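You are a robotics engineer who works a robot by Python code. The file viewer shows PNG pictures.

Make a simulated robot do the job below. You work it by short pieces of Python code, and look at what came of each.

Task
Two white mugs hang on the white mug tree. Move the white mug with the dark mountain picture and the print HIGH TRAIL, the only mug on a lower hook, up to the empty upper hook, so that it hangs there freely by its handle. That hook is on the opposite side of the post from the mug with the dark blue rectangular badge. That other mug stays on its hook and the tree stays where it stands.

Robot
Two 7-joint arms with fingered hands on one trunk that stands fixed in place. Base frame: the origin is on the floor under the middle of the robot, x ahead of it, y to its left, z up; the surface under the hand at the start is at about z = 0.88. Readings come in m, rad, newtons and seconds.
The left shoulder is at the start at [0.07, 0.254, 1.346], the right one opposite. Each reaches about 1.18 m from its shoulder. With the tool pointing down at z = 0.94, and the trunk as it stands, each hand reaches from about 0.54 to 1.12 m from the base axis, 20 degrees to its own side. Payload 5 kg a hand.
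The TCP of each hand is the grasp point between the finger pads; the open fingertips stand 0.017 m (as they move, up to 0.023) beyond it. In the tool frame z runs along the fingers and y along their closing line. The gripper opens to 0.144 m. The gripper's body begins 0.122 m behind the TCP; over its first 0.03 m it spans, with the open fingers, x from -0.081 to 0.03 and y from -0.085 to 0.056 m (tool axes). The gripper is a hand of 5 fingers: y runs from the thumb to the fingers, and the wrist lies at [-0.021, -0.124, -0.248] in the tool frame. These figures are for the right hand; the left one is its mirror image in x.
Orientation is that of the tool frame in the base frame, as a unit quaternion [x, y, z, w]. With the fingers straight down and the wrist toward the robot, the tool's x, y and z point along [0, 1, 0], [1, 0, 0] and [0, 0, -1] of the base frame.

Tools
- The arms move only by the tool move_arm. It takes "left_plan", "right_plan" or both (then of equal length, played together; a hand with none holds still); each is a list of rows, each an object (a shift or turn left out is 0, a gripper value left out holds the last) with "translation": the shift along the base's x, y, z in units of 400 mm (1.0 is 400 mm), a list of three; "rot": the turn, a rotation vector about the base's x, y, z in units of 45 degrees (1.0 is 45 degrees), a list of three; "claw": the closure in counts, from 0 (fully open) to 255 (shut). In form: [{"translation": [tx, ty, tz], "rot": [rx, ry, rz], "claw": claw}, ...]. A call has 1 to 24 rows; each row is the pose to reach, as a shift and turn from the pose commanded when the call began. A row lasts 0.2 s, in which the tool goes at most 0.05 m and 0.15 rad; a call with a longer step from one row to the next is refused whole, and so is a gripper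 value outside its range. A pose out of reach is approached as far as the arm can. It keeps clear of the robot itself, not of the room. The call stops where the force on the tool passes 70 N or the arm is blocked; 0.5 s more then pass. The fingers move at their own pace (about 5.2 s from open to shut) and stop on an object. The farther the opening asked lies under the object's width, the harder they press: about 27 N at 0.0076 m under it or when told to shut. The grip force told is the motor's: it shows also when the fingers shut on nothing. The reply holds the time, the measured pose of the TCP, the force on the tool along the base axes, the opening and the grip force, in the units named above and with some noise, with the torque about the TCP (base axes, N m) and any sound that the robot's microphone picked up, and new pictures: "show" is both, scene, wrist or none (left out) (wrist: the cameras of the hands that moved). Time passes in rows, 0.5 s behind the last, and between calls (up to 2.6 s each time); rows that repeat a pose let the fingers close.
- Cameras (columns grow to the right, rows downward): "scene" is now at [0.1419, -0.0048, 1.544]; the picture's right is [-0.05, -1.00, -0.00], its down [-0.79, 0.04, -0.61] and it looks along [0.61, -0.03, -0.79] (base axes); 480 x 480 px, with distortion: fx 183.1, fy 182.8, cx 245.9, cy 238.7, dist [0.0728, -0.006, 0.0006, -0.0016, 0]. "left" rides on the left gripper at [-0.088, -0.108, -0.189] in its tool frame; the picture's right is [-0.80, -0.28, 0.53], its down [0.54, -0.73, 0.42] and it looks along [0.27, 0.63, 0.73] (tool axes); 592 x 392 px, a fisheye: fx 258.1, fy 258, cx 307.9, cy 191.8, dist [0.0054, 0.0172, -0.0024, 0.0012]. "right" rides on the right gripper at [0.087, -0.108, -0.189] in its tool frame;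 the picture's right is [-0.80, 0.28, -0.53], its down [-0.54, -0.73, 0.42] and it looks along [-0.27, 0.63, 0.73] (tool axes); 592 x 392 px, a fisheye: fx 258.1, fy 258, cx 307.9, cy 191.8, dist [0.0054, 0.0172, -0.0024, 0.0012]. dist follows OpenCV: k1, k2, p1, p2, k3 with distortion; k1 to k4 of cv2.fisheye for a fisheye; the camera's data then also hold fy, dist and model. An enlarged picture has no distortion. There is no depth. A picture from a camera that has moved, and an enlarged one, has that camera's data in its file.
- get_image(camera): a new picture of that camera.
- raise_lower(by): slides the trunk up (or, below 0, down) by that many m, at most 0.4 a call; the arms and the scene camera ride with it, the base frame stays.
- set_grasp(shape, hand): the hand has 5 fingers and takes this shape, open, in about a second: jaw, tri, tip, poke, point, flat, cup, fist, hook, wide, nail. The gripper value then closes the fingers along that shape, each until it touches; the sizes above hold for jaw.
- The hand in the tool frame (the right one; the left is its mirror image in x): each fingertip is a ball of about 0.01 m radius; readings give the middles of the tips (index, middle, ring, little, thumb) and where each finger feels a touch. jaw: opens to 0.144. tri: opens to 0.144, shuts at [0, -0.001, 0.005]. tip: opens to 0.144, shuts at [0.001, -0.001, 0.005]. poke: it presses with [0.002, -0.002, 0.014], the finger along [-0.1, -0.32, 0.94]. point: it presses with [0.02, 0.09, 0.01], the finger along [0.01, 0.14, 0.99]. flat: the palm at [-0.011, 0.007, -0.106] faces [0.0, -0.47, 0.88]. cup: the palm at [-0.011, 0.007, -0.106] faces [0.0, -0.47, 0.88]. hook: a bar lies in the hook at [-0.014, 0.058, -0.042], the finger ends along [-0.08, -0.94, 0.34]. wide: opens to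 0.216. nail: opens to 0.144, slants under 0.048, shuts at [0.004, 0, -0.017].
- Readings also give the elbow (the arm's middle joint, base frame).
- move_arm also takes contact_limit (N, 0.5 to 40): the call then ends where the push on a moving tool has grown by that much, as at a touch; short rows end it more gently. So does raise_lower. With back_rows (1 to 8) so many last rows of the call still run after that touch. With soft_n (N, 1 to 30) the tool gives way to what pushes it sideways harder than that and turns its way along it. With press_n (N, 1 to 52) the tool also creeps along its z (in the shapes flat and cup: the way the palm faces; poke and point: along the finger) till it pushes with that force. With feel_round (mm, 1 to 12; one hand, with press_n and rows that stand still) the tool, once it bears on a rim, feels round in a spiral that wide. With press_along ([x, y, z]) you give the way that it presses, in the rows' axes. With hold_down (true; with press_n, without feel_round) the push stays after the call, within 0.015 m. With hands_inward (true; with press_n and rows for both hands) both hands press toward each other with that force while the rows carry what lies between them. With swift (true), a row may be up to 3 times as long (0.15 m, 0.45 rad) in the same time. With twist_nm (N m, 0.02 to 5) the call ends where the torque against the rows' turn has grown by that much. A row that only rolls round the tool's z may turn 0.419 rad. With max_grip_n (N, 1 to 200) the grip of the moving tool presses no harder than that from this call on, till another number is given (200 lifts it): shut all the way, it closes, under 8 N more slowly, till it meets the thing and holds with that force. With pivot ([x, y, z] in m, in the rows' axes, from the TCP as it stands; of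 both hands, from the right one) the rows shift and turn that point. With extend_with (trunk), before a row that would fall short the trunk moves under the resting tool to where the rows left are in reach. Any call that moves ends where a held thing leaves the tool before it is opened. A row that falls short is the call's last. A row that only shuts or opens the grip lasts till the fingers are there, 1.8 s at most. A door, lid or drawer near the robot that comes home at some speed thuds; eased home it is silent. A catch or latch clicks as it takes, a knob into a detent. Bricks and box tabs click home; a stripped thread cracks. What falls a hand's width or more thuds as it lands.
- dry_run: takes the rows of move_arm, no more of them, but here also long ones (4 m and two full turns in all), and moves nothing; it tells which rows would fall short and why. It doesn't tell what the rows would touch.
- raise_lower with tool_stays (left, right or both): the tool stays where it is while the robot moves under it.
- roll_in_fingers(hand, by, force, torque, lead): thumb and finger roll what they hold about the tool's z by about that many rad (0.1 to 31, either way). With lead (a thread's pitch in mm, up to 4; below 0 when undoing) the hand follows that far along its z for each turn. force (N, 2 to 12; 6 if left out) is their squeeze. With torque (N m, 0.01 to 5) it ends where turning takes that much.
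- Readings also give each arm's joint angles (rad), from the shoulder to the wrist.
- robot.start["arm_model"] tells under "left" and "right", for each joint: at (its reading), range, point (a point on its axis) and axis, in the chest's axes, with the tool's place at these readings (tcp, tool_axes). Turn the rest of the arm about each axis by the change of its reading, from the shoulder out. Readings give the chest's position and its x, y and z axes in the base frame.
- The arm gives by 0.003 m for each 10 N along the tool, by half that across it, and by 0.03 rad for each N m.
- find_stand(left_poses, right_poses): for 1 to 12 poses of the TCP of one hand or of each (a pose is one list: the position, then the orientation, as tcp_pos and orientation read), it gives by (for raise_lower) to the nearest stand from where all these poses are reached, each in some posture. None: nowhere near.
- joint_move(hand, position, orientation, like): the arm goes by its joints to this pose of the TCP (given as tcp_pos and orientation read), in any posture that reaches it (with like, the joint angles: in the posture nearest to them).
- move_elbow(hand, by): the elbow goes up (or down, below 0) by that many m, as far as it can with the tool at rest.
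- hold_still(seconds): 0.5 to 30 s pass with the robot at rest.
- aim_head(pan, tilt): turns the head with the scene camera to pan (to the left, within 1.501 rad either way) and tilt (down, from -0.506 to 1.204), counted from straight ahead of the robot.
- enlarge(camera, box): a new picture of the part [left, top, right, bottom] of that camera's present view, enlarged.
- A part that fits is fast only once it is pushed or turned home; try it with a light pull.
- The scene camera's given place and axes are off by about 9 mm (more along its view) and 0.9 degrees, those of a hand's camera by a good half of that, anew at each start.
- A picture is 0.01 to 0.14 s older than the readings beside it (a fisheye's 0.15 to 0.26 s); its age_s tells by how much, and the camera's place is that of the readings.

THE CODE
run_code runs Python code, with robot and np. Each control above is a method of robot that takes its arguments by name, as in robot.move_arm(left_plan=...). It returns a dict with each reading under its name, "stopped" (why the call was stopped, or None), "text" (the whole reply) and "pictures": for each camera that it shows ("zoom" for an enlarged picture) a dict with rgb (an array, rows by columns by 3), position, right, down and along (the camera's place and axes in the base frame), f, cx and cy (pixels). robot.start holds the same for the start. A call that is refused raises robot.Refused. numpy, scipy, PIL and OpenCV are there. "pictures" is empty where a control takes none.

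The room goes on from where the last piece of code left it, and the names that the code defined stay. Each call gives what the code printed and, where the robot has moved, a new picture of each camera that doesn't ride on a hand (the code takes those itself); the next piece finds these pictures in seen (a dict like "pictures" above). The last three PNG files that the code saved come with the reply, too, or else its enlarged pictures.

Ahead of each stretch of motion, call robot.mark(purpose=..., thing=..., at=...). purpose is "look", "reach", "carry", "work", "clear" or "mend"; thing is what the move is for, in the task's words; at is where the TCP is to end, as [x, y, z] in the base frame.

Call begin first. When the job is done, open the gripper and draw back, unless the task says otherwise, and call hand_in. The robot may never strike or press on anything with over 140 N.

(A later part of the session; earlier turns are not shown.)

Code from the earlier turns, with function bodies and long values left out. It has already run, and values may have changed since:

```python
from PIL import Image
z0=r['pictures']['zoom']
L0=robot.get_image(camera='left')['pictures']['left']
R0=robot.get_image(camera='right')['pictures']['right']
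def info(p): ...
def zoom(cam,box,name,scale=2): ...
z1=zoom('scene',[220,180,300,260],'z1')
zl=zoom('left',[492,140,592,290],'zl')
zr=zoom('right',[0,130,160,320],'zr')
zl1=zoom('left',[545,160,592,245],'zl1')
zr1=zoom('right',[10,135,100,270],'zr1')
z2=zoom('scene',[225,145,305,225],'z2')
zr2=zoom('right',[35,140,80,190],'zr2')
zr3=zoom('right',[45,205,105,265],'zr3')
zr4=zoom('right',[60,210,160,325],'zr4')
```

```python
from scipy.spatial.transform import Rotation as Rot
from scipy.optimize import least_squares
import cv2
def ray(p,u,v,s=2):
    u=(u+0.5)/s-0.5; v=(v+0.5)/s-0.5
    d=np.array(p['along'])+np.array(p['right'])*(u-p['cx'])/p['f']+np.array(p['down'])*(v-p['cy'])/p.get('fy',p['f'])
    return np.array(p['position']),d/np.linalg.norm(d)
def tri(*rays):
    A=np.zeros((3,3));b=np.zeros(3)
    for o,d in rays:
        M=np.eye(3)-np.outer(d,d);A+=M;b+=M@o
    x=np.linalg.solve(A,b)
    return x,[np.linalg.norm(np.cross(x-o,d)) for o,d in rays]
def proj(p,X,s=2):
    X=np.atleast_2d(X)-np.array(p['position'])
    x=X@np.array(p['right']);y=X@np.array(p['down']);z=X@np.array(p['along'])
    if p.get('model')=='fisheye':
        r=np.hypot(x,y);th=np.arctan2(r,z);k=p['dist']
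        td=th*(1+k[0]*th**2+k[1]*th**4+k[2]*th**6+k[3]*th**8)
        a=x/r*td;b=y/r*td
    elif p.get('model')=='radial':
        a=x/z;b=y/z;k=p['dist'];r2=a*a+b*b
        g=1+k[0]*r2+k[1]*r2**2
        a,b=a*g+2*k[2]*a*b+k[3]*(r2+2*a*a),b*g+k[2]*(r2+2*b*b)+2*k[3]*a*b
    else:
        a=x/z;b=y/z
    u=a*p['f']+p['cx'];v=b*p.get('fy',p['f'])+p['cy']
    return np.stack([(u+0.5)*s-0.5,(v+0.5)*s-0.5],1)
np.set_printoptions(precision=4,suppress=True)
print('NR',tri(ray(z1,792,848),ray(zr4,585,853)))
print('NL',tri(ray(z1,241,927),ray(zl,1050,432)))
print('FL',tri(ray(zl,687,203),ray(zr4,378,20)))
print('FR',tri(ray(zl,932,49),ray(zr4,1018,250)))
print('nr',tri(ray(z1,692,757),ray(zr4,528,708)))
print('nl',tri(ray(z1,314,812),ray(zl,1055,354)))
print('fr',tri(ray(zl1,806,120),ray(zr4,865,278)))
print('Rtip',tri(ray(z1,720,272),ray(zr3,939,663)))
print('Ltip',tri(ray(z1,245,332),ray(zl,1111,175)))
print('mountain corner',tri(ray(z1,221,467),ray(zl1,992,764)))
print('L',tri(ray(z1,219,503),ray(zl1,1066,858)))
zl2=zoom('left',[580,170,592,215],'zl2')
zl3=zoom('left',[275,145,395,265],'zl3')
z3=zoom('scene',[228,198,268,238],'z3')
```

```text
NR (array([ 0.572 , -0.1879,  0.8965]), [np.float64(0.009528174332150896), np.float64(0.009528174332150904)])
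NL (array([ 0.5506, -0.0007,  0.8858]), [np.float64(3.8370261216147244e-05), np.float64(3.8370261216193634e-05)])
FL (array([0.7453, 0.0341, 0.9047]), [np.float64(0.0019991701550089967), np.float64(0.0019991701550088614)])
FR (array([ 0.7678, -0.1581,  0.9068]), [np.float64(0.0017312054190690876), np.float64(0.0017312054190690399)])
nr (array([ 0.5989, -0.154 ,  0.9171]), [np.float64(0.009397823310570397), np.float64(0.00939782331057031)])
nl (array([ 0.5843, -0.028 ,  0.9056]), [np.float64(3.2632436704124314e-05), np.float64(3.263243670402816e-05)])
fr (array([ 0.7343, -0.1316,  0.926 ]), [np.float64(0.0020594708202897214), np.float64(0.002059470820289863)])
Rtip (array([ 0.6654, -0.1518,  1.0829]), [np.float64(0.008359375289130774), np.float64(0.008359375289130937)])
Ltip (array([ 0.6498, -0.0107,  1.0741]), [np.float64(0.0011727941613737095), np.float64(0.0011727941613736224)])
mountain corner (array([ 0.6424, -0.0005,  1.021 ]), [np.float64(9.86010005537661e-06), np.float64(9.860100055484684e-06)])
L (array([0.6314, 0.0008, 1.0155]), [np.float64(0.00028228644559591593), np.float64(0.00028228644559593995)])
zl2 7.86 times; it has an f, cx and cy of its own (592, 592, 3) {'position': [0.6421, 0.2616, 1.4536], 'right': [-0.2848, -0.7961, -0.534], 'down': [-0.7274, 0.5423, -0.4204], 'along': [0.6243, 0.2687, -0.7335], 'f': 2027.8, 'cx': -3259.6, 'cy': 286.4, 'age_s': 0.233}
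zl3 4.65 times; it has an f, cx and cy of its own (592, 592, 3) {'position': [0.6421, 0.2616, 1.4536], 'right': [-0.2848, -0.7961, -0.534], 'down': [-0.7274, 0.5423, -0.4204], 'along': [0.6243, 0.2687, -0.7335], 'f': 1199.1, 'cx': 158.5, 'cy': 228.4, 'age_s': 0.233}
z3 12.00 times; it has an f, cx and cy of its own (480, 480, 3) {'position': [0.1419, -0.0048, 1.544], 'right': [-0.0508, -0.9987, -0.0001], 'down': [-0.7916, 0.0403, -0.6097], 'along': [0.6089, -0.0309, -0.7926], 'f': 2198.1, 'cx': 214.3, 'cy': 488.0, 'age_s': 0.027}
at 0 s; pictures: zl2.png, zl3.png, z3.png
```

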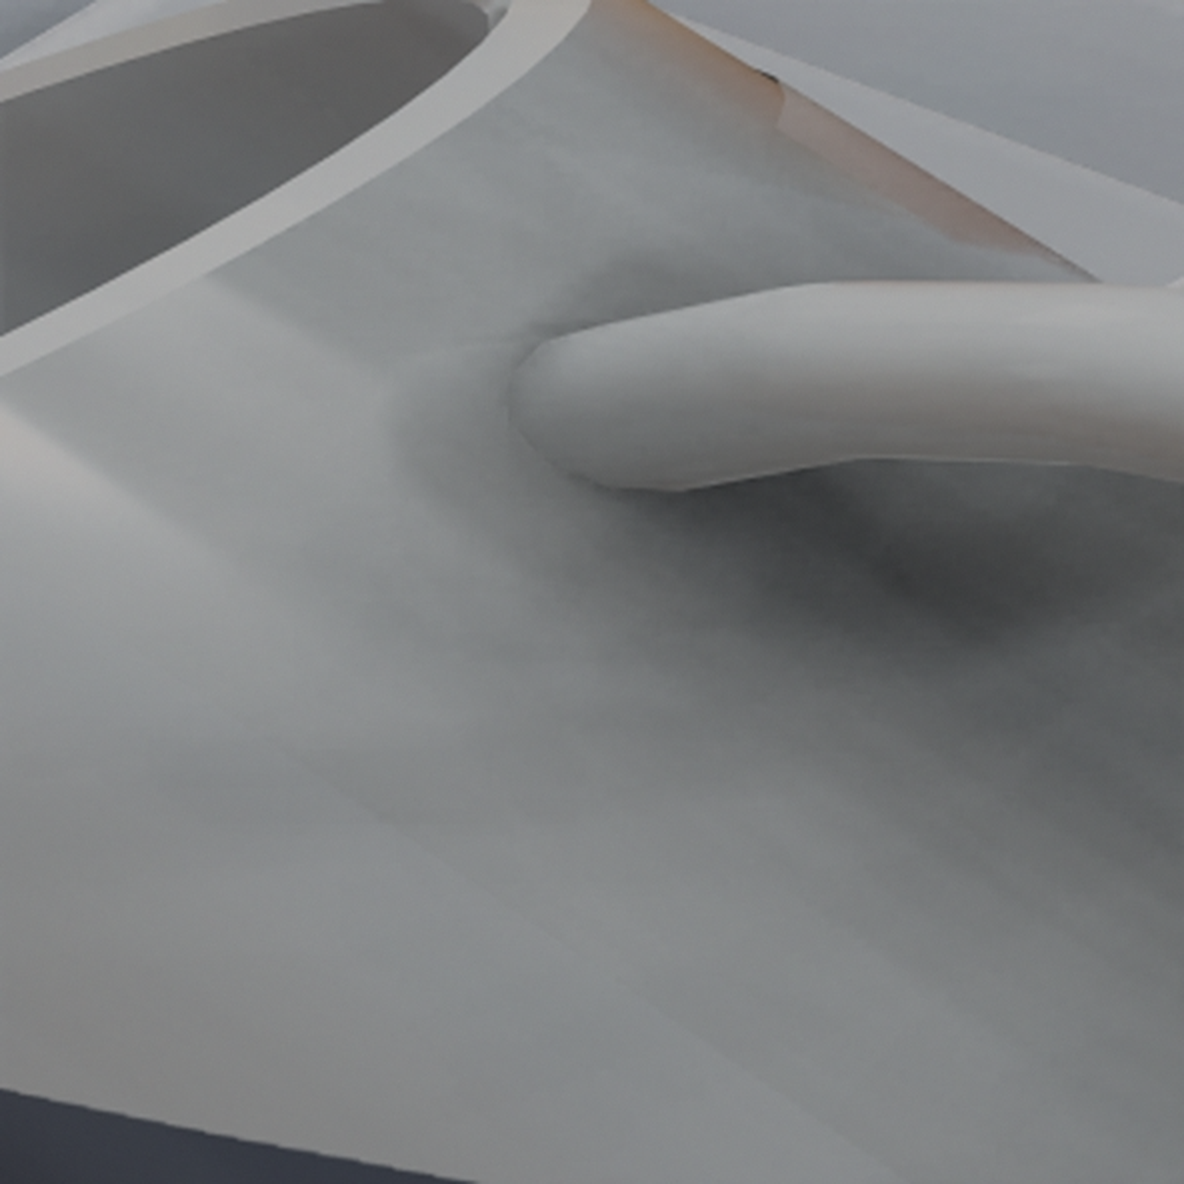

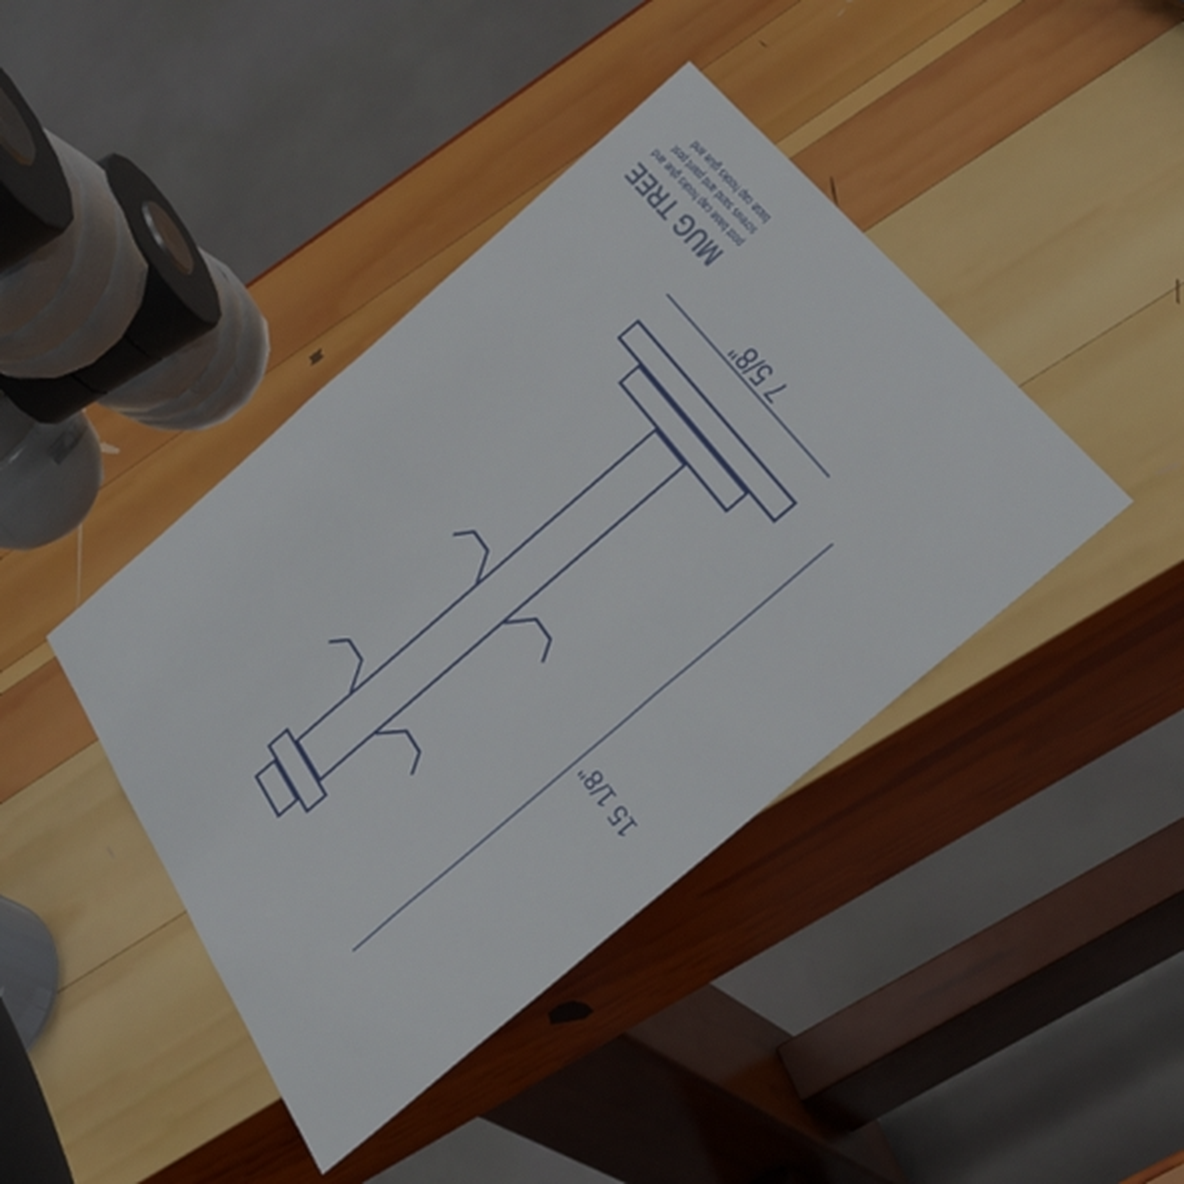

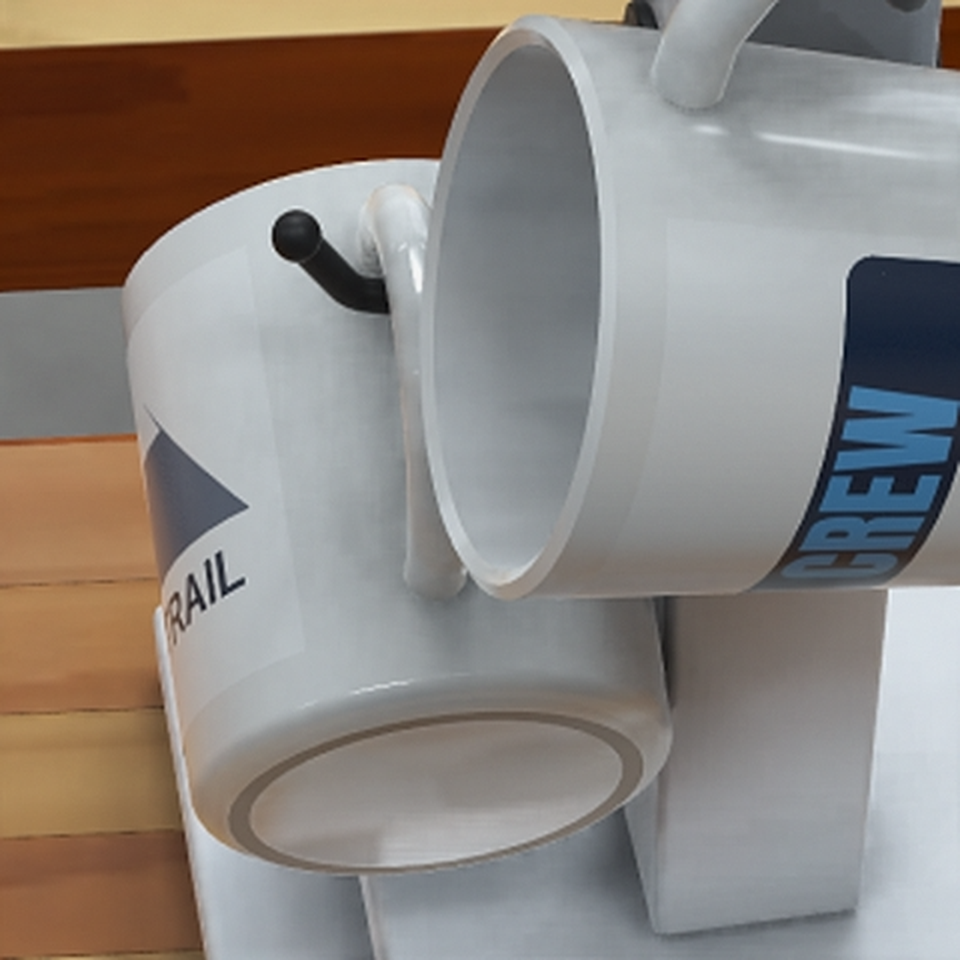

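```python
s_a=zoom('scene',[130,145,230,245],'s_a')
l_a=zoom('left',[475,32,558,95],'l_a')
r_a=zoom('right',[200,130,290,220],'r_a')
```

```text
s_a 4.87 times; it has an f, cx and cy of its own (480, 480, 3) {'position': [0.1419, -0.0048, 1.544], 'right': [-0.0508, -0.9987, -0.0001], 'down': [-0.7916, 0.0403, -0.6097], 'along': [0.6089, -0.0309, -0.7926], 'f': 892.2, 'cx': 552.0, 'cy': 449.3, 'age_s': 0.027}
l_a 2.48 times; it has an f, cx and cy of its own (592, 592, 3) {'position': [0.6421, 0.2616, 1.4536], 'right': [-0.2848, -0.7961, -0.534], 'down': [-0.7274, 0.5423, -0.4204], 'along': [0.6243, 0.2687, -0.7335], 'f': 640.3, 'cx': -508.5, 'cy': 794.9, 'age_s': 0.233}
r_a 5.99 times; it has an f, cx and cy of its own (592, 592, 3) {'position': [0.6437, -0.2752, 1.4939], 'right': [0.2866, -0.7956, 0.5337], 'down': [-0.7252, -0.5442, -0.4218], 'along': [0.626, -0.2661, -0.733], 'f': 1545.3, 'cx': 699.5, 'cy': 406.2, 'age_s': 0.178}
at 0 s; pictures: s_a.png, l_a.png, r_a.png
```

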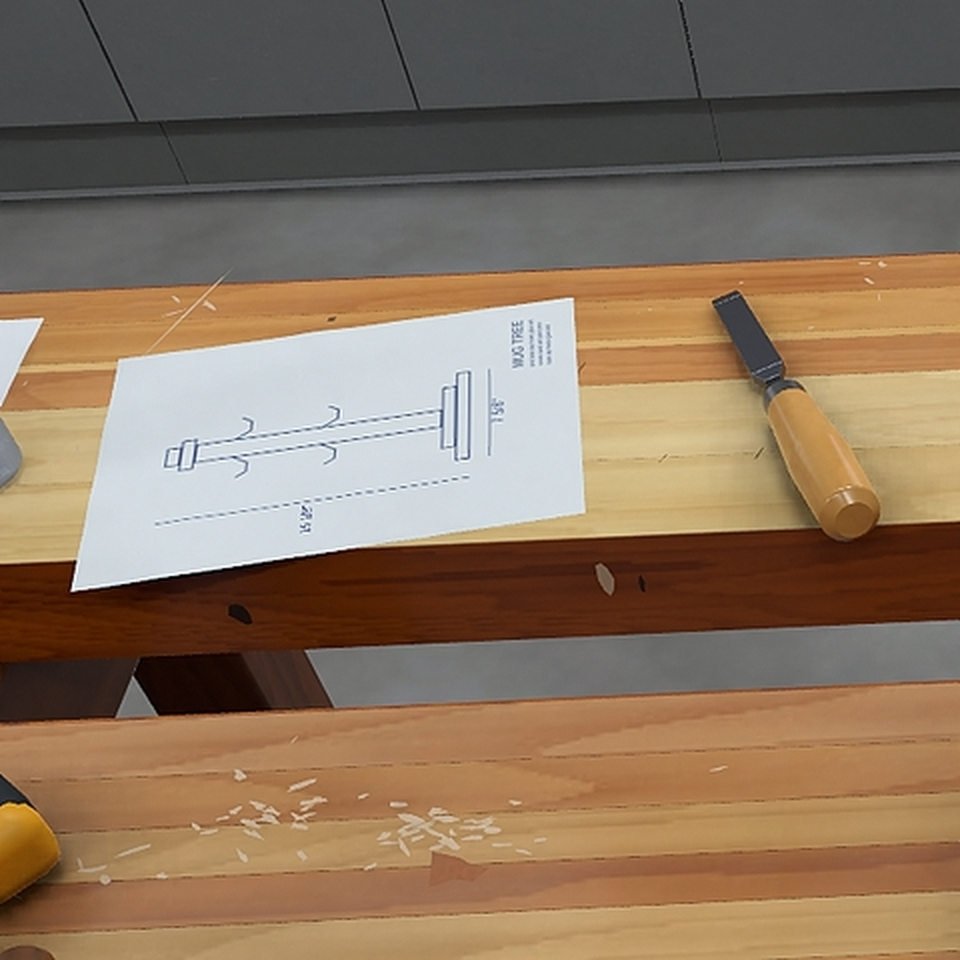

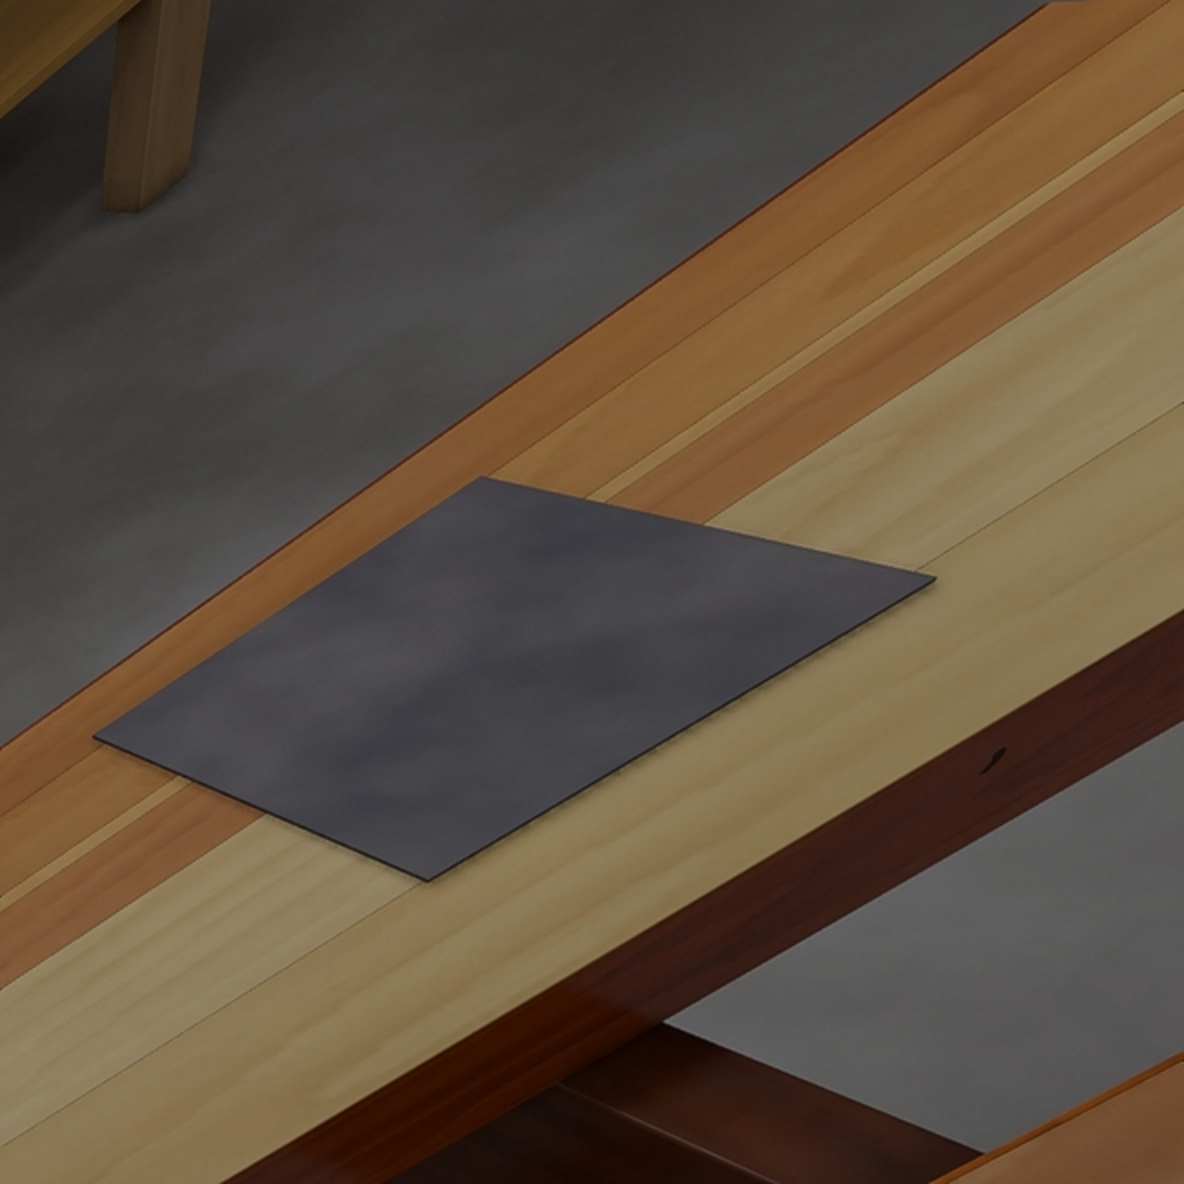

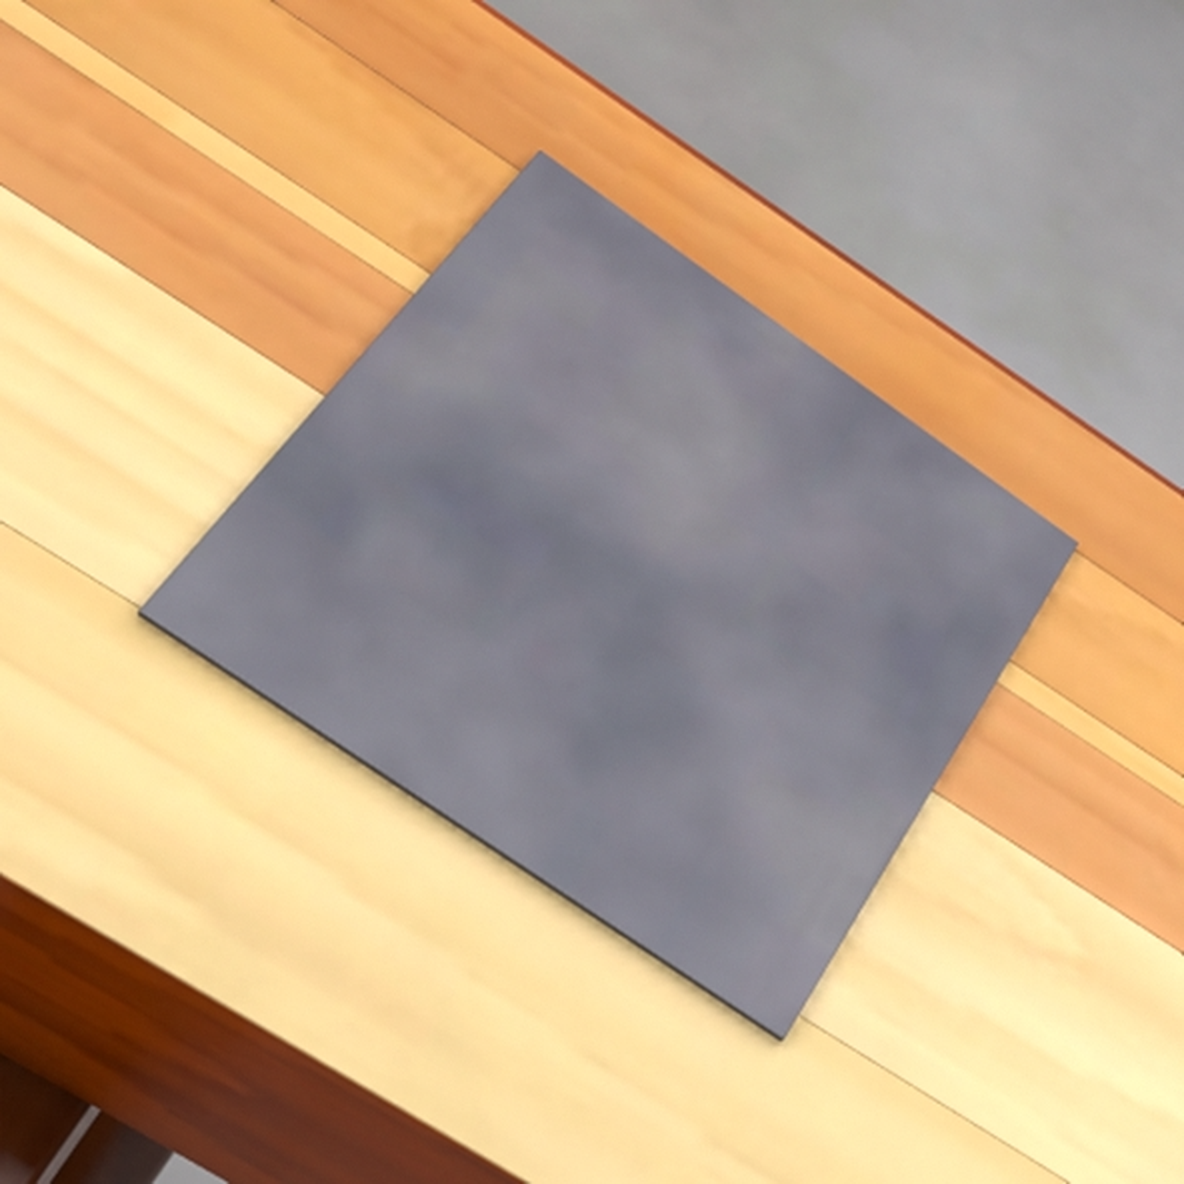

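```python
r_b=zoom('right',[60,40,145,135],'r_b')
s_b=zoom('scene',[15,25,155,170],'s_b')
s_c=zoom('scene',[335,0,480,145],'s_c')
```

```text
r_b 2.52 times; it has an f, cx and cy of its own (592, 592, 3) {'position': [0.6437, -0.2752, 1.4939], 'right': [0.2866, -0.7956, 0.5337], 'down': [-0.7252, -0.5442, -0.4218], 'along': [0.626, -0.2661, -0.733], 'f': 649.2, 'cx': 1072.2, 'cy': 708.1, 'age_s': 0.178}
s_b 3.58 times; it has an f, cx and cy of its own (480, 480, 3) {'position': [0.1419, -0.0048, 1.544], 'right': [-0.0508, -0.9987, -0.0001], 'down': [-0.7916, 0.0403, -0.6097], 'along': [0.6089, -0.0309, -0.7926], 'f': 656.2, 'cx': 766.0, 'cy': 705.4, 'age_s': 0.027}
s_c 3.62 times; it has an f, cx and cy of its own (480, 480, 3) {'position': [0.1419, -0.0048, 1.544], 'right': [-0.0508, -0.9987, -0.0001], 'down': [-0.7916, 0.0403, -0.6097], 'along': [0.6089, -0.0309, -0.7926], 'f': 663.3, 'cx': -295.5, 'cy': 789.6, 'age_s': 0.027}
at 0 s; pictures: r_b.png, s_b.png, s_c.png
```

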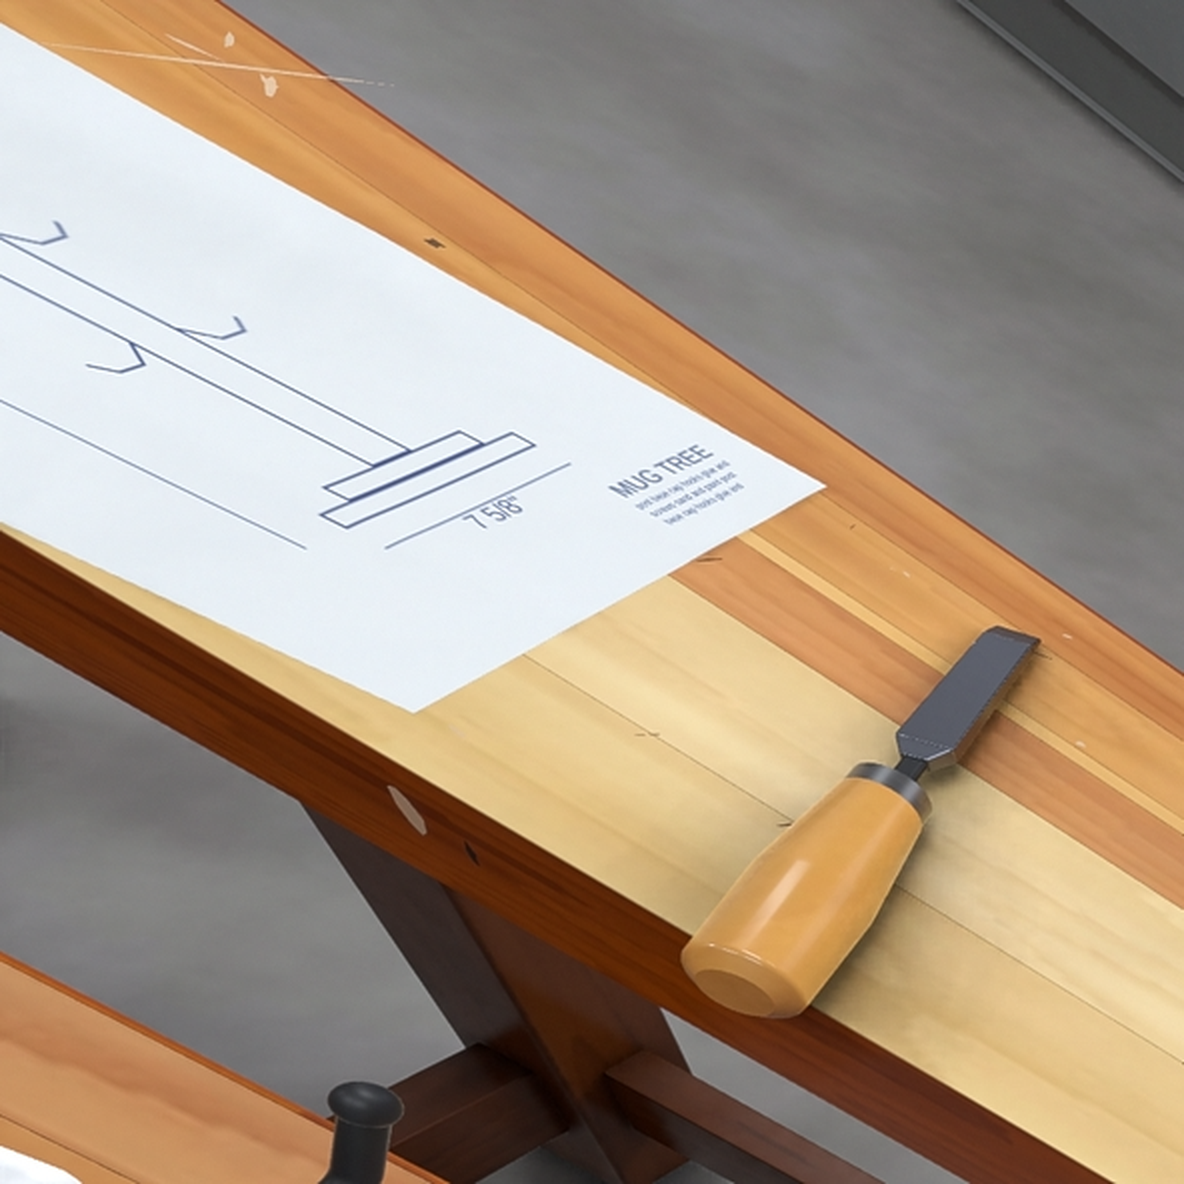

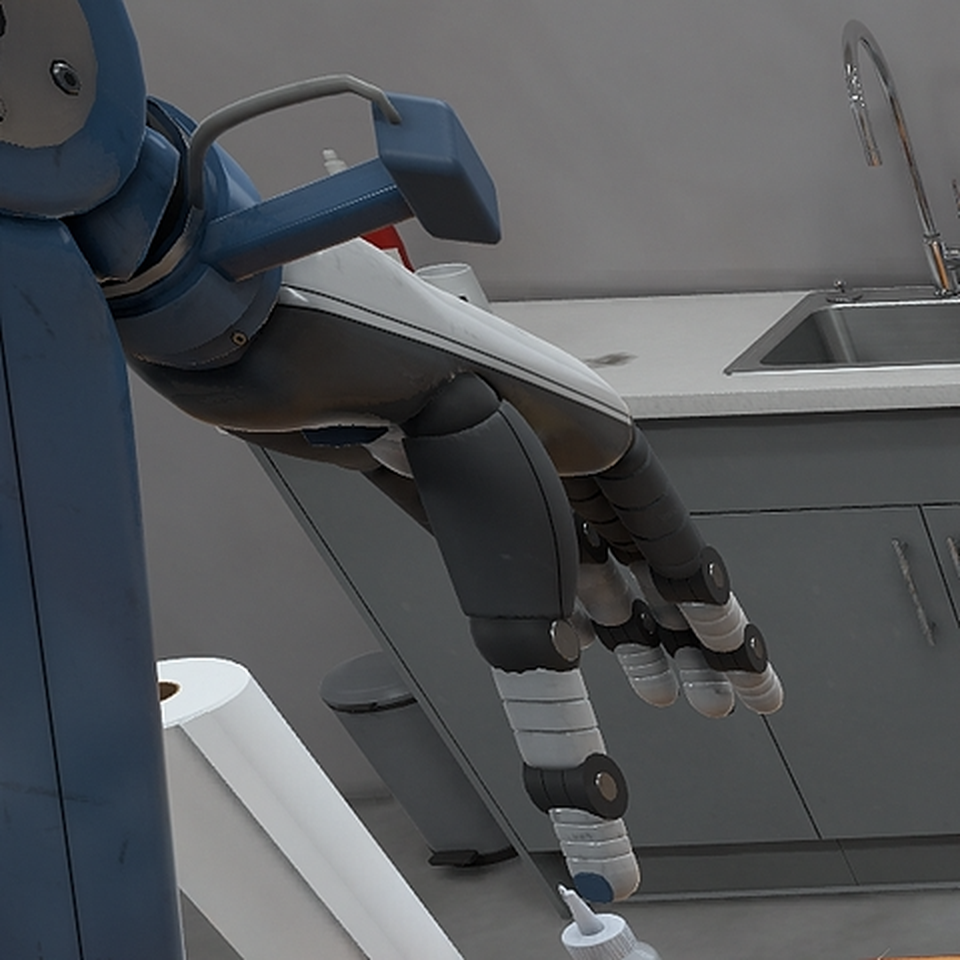

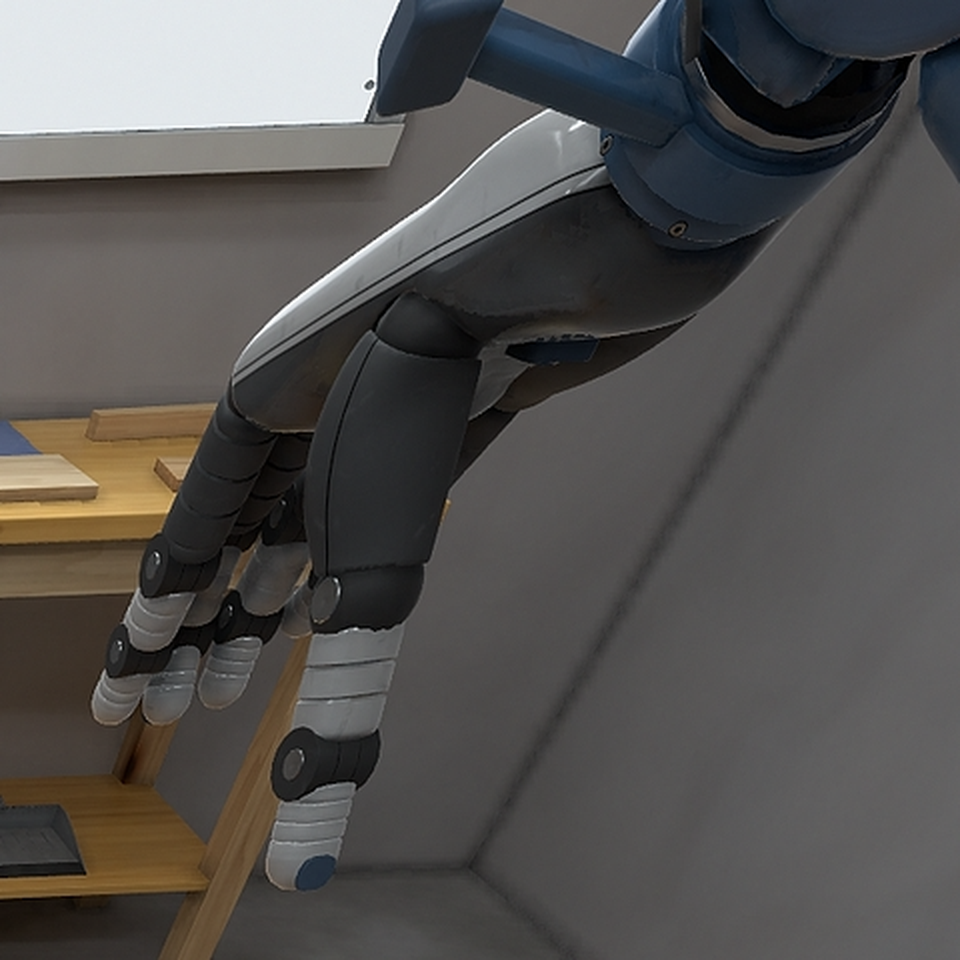

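```python
for p in [z0,z1,z2,z3,s_a,s_b,s_c]: p['cam']='scene'
for p in [L0,zl,zl1,zl2,zl3,l_a]: p['cam']='left'
for p in [R0,zr,zr1,zr2,zr3,zr4,r_a,r_b]: p['cam']='right'
def corr(p,P):
    e=P['cam_'+p['cam']]
    M=np.stack([p['right'],p['down'],p['along']],1)
    M2=M@Rot.from_rotvec(e[3:]).as_matrix()
    q=dict(p);q['position']=np.array(p['position'])+M@e[:3]
    q['right'],q['down'],q['along']=M2.T
    return q
def angres(p,P,X,uv):
    q=corr(p,P);o,d=ray(q,*uv)
    w=X-o;w=w/np.linalg.norm(w)
    a=np.cross(d,q['down']);a/=np.linalg.norm(a);b=np.cross(d,a)
    return np.array([w@a,w@b])
def T(P,u,v,z):
    cx,cy,yaw=P['tree']
    c,s=np.cos(yaw),np.sin(yaw)
    return np.array([cx+c*u-s*v,cy+s*u+c*v,z])
P0=dict(cam_scene=np.zeros(6),cam_left=np.zeros(6),cam_right=np.zeros(6),
  tree=np.array([0.658,-0.078,0.14]),b1=np.array([0.096,0.899]),b2=np.array([0.066,0.918]),
  hook=np.array([0.072,1.08,1.185]),zt=np.array([0.88]),cap1=np.array([0.03,1.245]),cap2=np.array([0.018,1.264]))
free={
 'pFR':[(s_a,574,297),(zl3,689,61),(r_b,827,486)],
 'pNR':[(s_a,585,513),(zl3,1133,501),(r_b,414,713)],
 'pFL':[(s_a,119,359),(zl3,46,637),(zr,133,293)],
 'pNL':[(s_a,71,591),(zl3,323,1174)],
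 'gFL':[(z2,601,326),(l_a,93,737),(r_a,540,151)],
 'gFR':[(z2,916,320),(l_a,480,476),(r_a,1078,543)],
 'gNL':[(z2,638,529),(l_a,428,879),(r_a,138,611)],
 'gNR':[(z0,858,349),(l_a,937,577),(r_a,782,1038)],
 'spot':[(s_a,332,319),(zl3,317,357),(r_b,434,243)],
 'chip':[(z1,822,837),(zr4,709,809)],
 'chip2':[(s_a,718,769),(zl,516,273)],
}
for k,o in free.items(): P0['f_'+k]=tri(*[ray(*x) for x in o])[0][:2]
S=robot.start
def tool2base(r,hand,x): return np.array(r[hand+'_tcp_pos'])+Rot.from_quat(r[hand+'_orientation']).apply(x)
obs=[]  # (picture, func(P), uv, sigma)
def add(p,f,uv,s=0.001): obs.append((p,f,uv,s))
for k,o in free.items():
    for p,u,v in o: add(p,(lambda k:lambda P:np.r_[P['f_'+k],P['zt'][0]+(0.001 if k[0]=='g' else 0)])(k),(u,v),0.0007)
def corner(n,a,b): return lambda P:T(P,a*P[n][0],b*P[n][0],P[n][1])
add(z1,corner('b1',-1,-1),(791,849),.0015);add(zr4,corner('b1',-1,-1),(583,852),.0015)
add(z1,corner('b1',-1,1),(242,927),.0015);add(zl,corner('b1',-1,1),(1052,434),.003)
add(zl,corner('b1',1,1),(688,201),.003);add(zr4,corner('b1',1,1),(378,20),.0015)
add(zl,corner('b1',1,-1),(932,49),.003);add(zr4,corner('b1',1,-1),(1016,250),.0015)
add(z1,corner('b2',-1,-1),(691,758),.0015);add(zr4,corner('b2',-1,-1),(526,708),.0015)
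add(z1,corner('b2',-1,1),(314,812),.0015);add(zl,corner('b2',-1,1),(1056,355),.003)
add(zl1,corner('b2',1,-1),(806,120),.0015);add(zr4,corner('b2',1,-1),(863,278),.0015)
add(zl1,corner('b2',1,1),(22,587),.0015)
Rtip=lambda P:T(P,0,-P['hook'][0],P['hook'][1]);Ltip=lambda P:T(P,0,P['hook'][0],P['hook'][1])
Ntip=lambda P:T(P,-P['hook'][0],0,P['hook'][2]);Ftip=lambda P:T(P,P['hook'][0],0,P['hook'][2])
add(z1,Rtip,(720,272));add(zr3,Rtip,(939,663));add(z3,Ltip,(296,236));add(zl,Ltip,(1110,175),.0015)
add(z2,Ntip,(502,604));add(zr2,Ftip,(774,425))
add(z2,corner('cap1',-1,-1),(595,272),.002);add(z2,corner('cap1',-1,1),(357,296),.002);add(z2,corner('cap1',1,1),(317,174),.002)
add(zr2,corner('cap1',1,-1),(250,550),.003)
add(z2,corner('cap2',-1,-1),(546,168),.002);add(z2,corner('cap2',-1,1),(396,183),.002);add(z2,corner('cap2',1,1),(369,110),.002);add(z2,corner('cap2',1,-1),(511,96),.002)
lt=np.array(S['left_fingertips']);rt=np.array(S['right_fingertips'])
add(s_b,lambda P:tool2base(S,'left',lt[4]),(606,874),.006)
add(s_b,lambda P:tool2base(S,'left',lt[0]),(762,693),.005)
add(s_c,lambda P:tool2base(S,'right',rt[4]),(300,860),.006)
add(s_c,lambda P:tool2base(S,'right',rt[0]),(115,703),.005)
extra=[]
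def pack(P,keys): return np.concatenate([P[k] for k in keys])
def unpack(x,P,keys):
    Q=dict(P);i=0
    for k in keys: n=len(P[k]);Q[k]=x[i:i+n];i+=n
    return Q
def resid(P):
    r=[angres(p,P,f(P),uv)/s for p,f,uv,s in obs]
    r.append(P['cam_scene']/np.array([.005,.005,.008,.009,.009,.009]))
    for c in ['cam_left','cam_right']: r.append(P[c]/np.array([.003,.003,.004,.005,.005,.005]))
    r.append((P['zt']-0.88)/0.005)
    for f in extra: r.append(np.atleast_1d(f(P)))
    return np.concatenate(r)
def solve(P,keys=None):
    keys=keys or list(P.keys())
    s=least_squares(lambda x:resid(unpack(x,P,keys)),pack(P,keys),loss='soft_l1',f_scale=2,x_scale=0.01)
    sd=np.sqrt(np.diag(np.linalg.pinv(s.jac.T@s.jac)))
    return unpack(s.x,P,keys),unpack(sd,P,keys),s
P,SD,s=solve(P0)
for k in P:
    if not k.startswith('f_'): print(k,P[k],SD[k])
print(np.round(s.fun[:2*len(obs)].reshape(-1,2),1).tolist())
```

```text
cam_scene [ 0.0022 -0.0064  0.0062  0.0053 -0.022   0.0055] [0.0025 0.0021 0.0029 0.0015 0.0021 0.0024]
cam_left [-0.0002  0.0023  0.0061  0.0006  0.0034  0.0007] [0.0023 0.002  0.0028 0.0024 0.0023 0.0024]
cam_right [-0.002   0.0015  0.0051 -0.0036 -0.0068  0.    ] [0.0024 0.0019 0.0027 0.002  0.0019 0.0024]
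tree [ 0.6598 -0.0719  0.1165] [0.0027 0.0017 0.0037]
b1 [0.0962 0.9028] [0.0006 0.0037]
b2 [0.0663 0.9217] [0.0005 0.0036]
hook [0.0741 1.0848 1.1871] [0.0005 0.0028 0.0024]
zt [0.8851] [0.0037]
cap1 [0.0289 1.2469] [0.0005 0.0023]
cap2 [0.0177 1.268 ] [0.0005 0.0022]
[[0.4, 0.2], [-0.4, -0.2], [-0.2, 0.4], [0.0, 0.2], [-0.0, -0.1], [-0.0, -0.0], [0.4, 0.3], [0.1, 0.6], [0.4, -0.9], [0.1, -0.1], [-0.0, 0.1], [-0.4, -0.5], [0.2, 0.7], [0.4, -0.1], [0.0, 0.0], [-0.1, -0.0], [-0.0, 0.0], [0.1, -1.0], [0.3, -0.3], [-0.5, 0.1], [0.2, 0.6], [0.1, 0.0], [0.1, -0.4], [0.1, 0.2], [-0.3, -0.3], [-0.1, 0.4], [-0.3, 0.1], [0.2, 0.1], [-0.8, 0.2], [0.3, -0.4], [0.1, 0.2], [0.5, 0.2], [-0.4, -0.5], [0.0, -0.6], [-0.4, -0.0], [0.2, 0.0], [-0.0, 0.2], [-0.2, -0.1], [0.1, -0.5], [0.4, 0.2], [-0.3, -0.5], [0.2, -0.6], [0.2, 0.8], [-0.1, -0.5], [-1.0, 0.3], [0.2, -0.1], [-0.5, 0.5], [0.4, 0.2], [0.2, -0.1], [-0.0, 0.3], [-0.0, -0.3], [0.3, 0.1], [-0.2, -0.2], [0.3, 0.3], [-0.0, -0.2], [0.2, -0.2], [-0.3, -0.3], [0.1, 0.2], [0.1, 0.3], [-1.0, 0.2], [-0.5, -0.1], [1.3, -0.1], [1.1, -0.3]]
at 0 s; pictures: none, as the robot has not moved
```

```python
def tree_axes(P):
    y=P['tree'][2];return np.array([np.cos(y),np.sin(y),0]),np.array([-np.sin(y),np.cos(y),0])
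def toT(P,X):
    U,V=tree_axes(P);X=np.atleast_2d(X)-np.r_[P['tree'][:2],0]
    return np.squeeze(np.stack([X@U,X@V,X[:,2]],1))
def plane_hit(p,uv,X0,n):
    o,d=ray(corr(p,P),*uv);return o+d*((X0-o)@n)/(d@n)
U,V=tree_axes(P)
for uv in [(774,425),(759,560),(658,667),(468,770),(290,820),(215,800)]:
    print('hook',toT(P,plane_hit(zr2,uv,T(P,0,0,1),V)))
print('post', toT(P,plane_hit(z1,(528,669),T(P,0,0,P['b2'][1]),np.array([0,0,1]))),toT(P,plane_hit(z1,(427,682),T(P,0,0,P['b2'][1]),np.array([0,0,1]))))
for uv in [(464,390),(461,441),(461,465),(459,492),(463,360)]:
    print('plate',toT(P,plane_hit(z2,uv,T(P,-0.021,0,1),U)))
# mug frame: x axis (bottom->rim), z handle, origin at the bottom centre
def mugR(m): return Rot.from_euler('ZYX',m[3:6])
th=np.linspace(0,2*np.pi,721)
def circ_res(q,uvs,O,Rm,xa,rad):
    C=O+Rm.apply(np.stack([np.full_like(th,xa),rad*np.cos(th),rad*np.sin(th)],1))
    out=[]
    W=C-q['position'];W/=np.linalg.norm(W,axis=1)[:,None]
    for uv in uvs:
        o,d=ray(q,*uv);i=np.argmax(W[:-1]@d)
        t=W[(i+1)%720]-W[(i-1)%720];n=np.cross(W[i],t);n/=np.linalg.norm(n)
        out.append(d@n)
    return np.array(out)
def sil_res(q,uvs,O,Rm,rad):
    a=Rm.apply([1,0,0]);out=[]
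    for uv in uvs:
        o,d=ray(q,*uv);n=np.cross(a,d);n/=np.linalg.norm(n)
        out.append((abs((O-o)@n)-rad)/np.linalg.norm(O+0.045*a-o))
    return np.array(out)
P['mug']=np.array([0.61,-0.02,1.0,0.12,-0.1,0.0]);P['dim']=np.array([0.04,0.095,0.036,0.033])
def mug_res0(P):
    m=P['mug'];O=m[:3];Rm=mugR(m);R,Lm,Ri,Rf=P['dim']
    ql=corr(zl1,P);qs=corr(z3,P);qr=corr(zr3,P)
    r=[circ_res(ql,[(105,505),(200,405),(400,312),(620,219),(800,162),(900,149),(941,170),(860,240),(650,357),(400,458),(200,522),(130,531)],O,Rm,Lm-0.0005,R-0.0005),
       circ_res(ql,[(131,500),(200,425),(400,327),(620,236),(800,180),(893,185),(800,255),(600,357),(400,440),(200,505)],O,Rm,Lm,Ri),
       circ_res(qs,[(127,280),(160,235),(220,194),(300,167),(380,158),(435,160)],O,Rm,Lm-0.0007,R),
       circ_res(qr,[(200,40),(400,100),(580,162),(690,212),(500,206),(300,148)],O,Rm,Lm-0.0005,R-0.0005),
       circ_res(qs,[(228,820),(270,773),(350,733),(480,712),(590,723),(643,765),(600,815),(500,856),(380,873),(280,863)],O,Rm,0,Rf),
       sil_res(ql,[(150,566),(400,738),(700,980),(1000,193),(1150,284)],O,Rm,R),
       sil_res(qs,[(128,370),(147,520),(175,710),(657,610),(666,680)],O,Rm,R),
       sil_res(qr,[(700,265),(640,333),(590,390)],O,Rm,R)]
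    return np.concatenate(r)/0.001
extra[:]=[mug_res0,lambda P:P['mug'][5]/1]
P,SD,s=solve(P,['mug','dim'])
print(P['mug'],SD['mug'],P['dim'],SD['dim']);print(np.round(mug_res0(P),1))
m=P['mug'];print(toT(P,m[:3]),toT(P,m[:3]+mugR(m).apply([P['dim'][1],0,0])))
P['mug2']=np.array([0.61,-0.125,1.1,1.69,-0.1,0.0]);P['dim2']=P['dim'].copy()
def mug2_res(P):
    m=P['mug2'];O=m[:3];Rm=mugR(m);R,Lm,Ri,Rf=P['dim']
    q=corr(z3,P);q1=corr(z1,P);qr=corr(zr3,P)
    r=[circ_res(q,[(527,30),(570,70),(596,150),(602,280),(590,420),(560,520),(505,585),(455,520),(434,380),(440,230),(470,110)],O,Rm,Lm,Ri),
       sil_res(q1,[(400,224),(520,242),(600,252),(420,513),(520,509),(620,504)],O,Rm,R),
       circ_res(qr,[(388,725),(300,775),(150,905),(10,1048),(340,805),(200,955),(30,1125)],O,Rm,0,Rf)]
    return np.concatenate(r)/0.001
extra[:]=[mug2_res,lambda P:P['mug2'][5]/1]
P,SD,s=solve(P,['mug2'])
print(P['mug2'],np.round(mug2_res(P),1))
m=P['mug2'];print(toT(P,m[:3]),toT(P,m[:3]+mugR(m).apply([P['dim'][1],0,0])))
```

```text
hook [0.0741 0.     1.1873]
hook [0.066  0.     1.1735]
hook [ 0.054  -0.      1.1692]
hook [ 0.0382 -0.      1.1721]
hook [0.0275 0.     1.1792]
hook [0.0256 0.     1.1859]
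post [-0.0168 -0.0194  0.9217] [-0.0164  0.0175  0.9217]
plate [-0.021  -0.0006  1.2127]
plate [-0.021  -0.0007  1.1975]
plate [-0.021  -0.0011  1.1901]
plate [-0.021  -0.001   1.1817]
plate [-0.021   0.0001  1.2214]
[ 0.618  -0.0165  0.9905  0.1037 -0.3391 -0.0206] [0.0004 0.0003 0.0004 0.0035 0.0042 0.8961] [0.0409 0.096  0.0363 0.0345] [0.0002 0.0004 0.0004 0.0004]
[-0.7  2.9  0.1  0.3  0.3 -0.6  0.6  0.2  0.6 -0.1  1.2  1.6  0.7 -0.1
 -2.7 -2.8 -2.1  1.7 -0.1 -1.2 -1.3  0.7  0.8 -0.  -1.1 -1.3 -0.6 -0.
  2.4  1.7  1.5  0.7  0.4 -0.2  0.2  0.6 -0.7 -0.4  0.2 -0.1  0.1 -0.3
 -0.2  0.1  1.2 -2.6 -0.8 -0.8 -0.7 -0.5 -0.1 -0.6  0.3 -0.4  0.8  0.3
 -0.1]
[-0.035   0.0599  0.9905] [0.0554 0.0587 1.0224]
[ 0.612  -0.12    1.0973  1.755  -0.2507 -0.0623] [  1.9   1.5   1.2  -0.5  -0.8  -0.9   3.1   1.1  -0.7  -1.5  -2.1  -2.9
  -8.6 -11.7  -1.7  -3.3  -5.4  -1.5  -6.   -8.1  -9.    5.8   7.5   4.1]
[-0.0531 -0.0422  1.0973] [-0.0594  0.0505  1.1211]
at 0 s; pictures: none, as the robot has not moved
```

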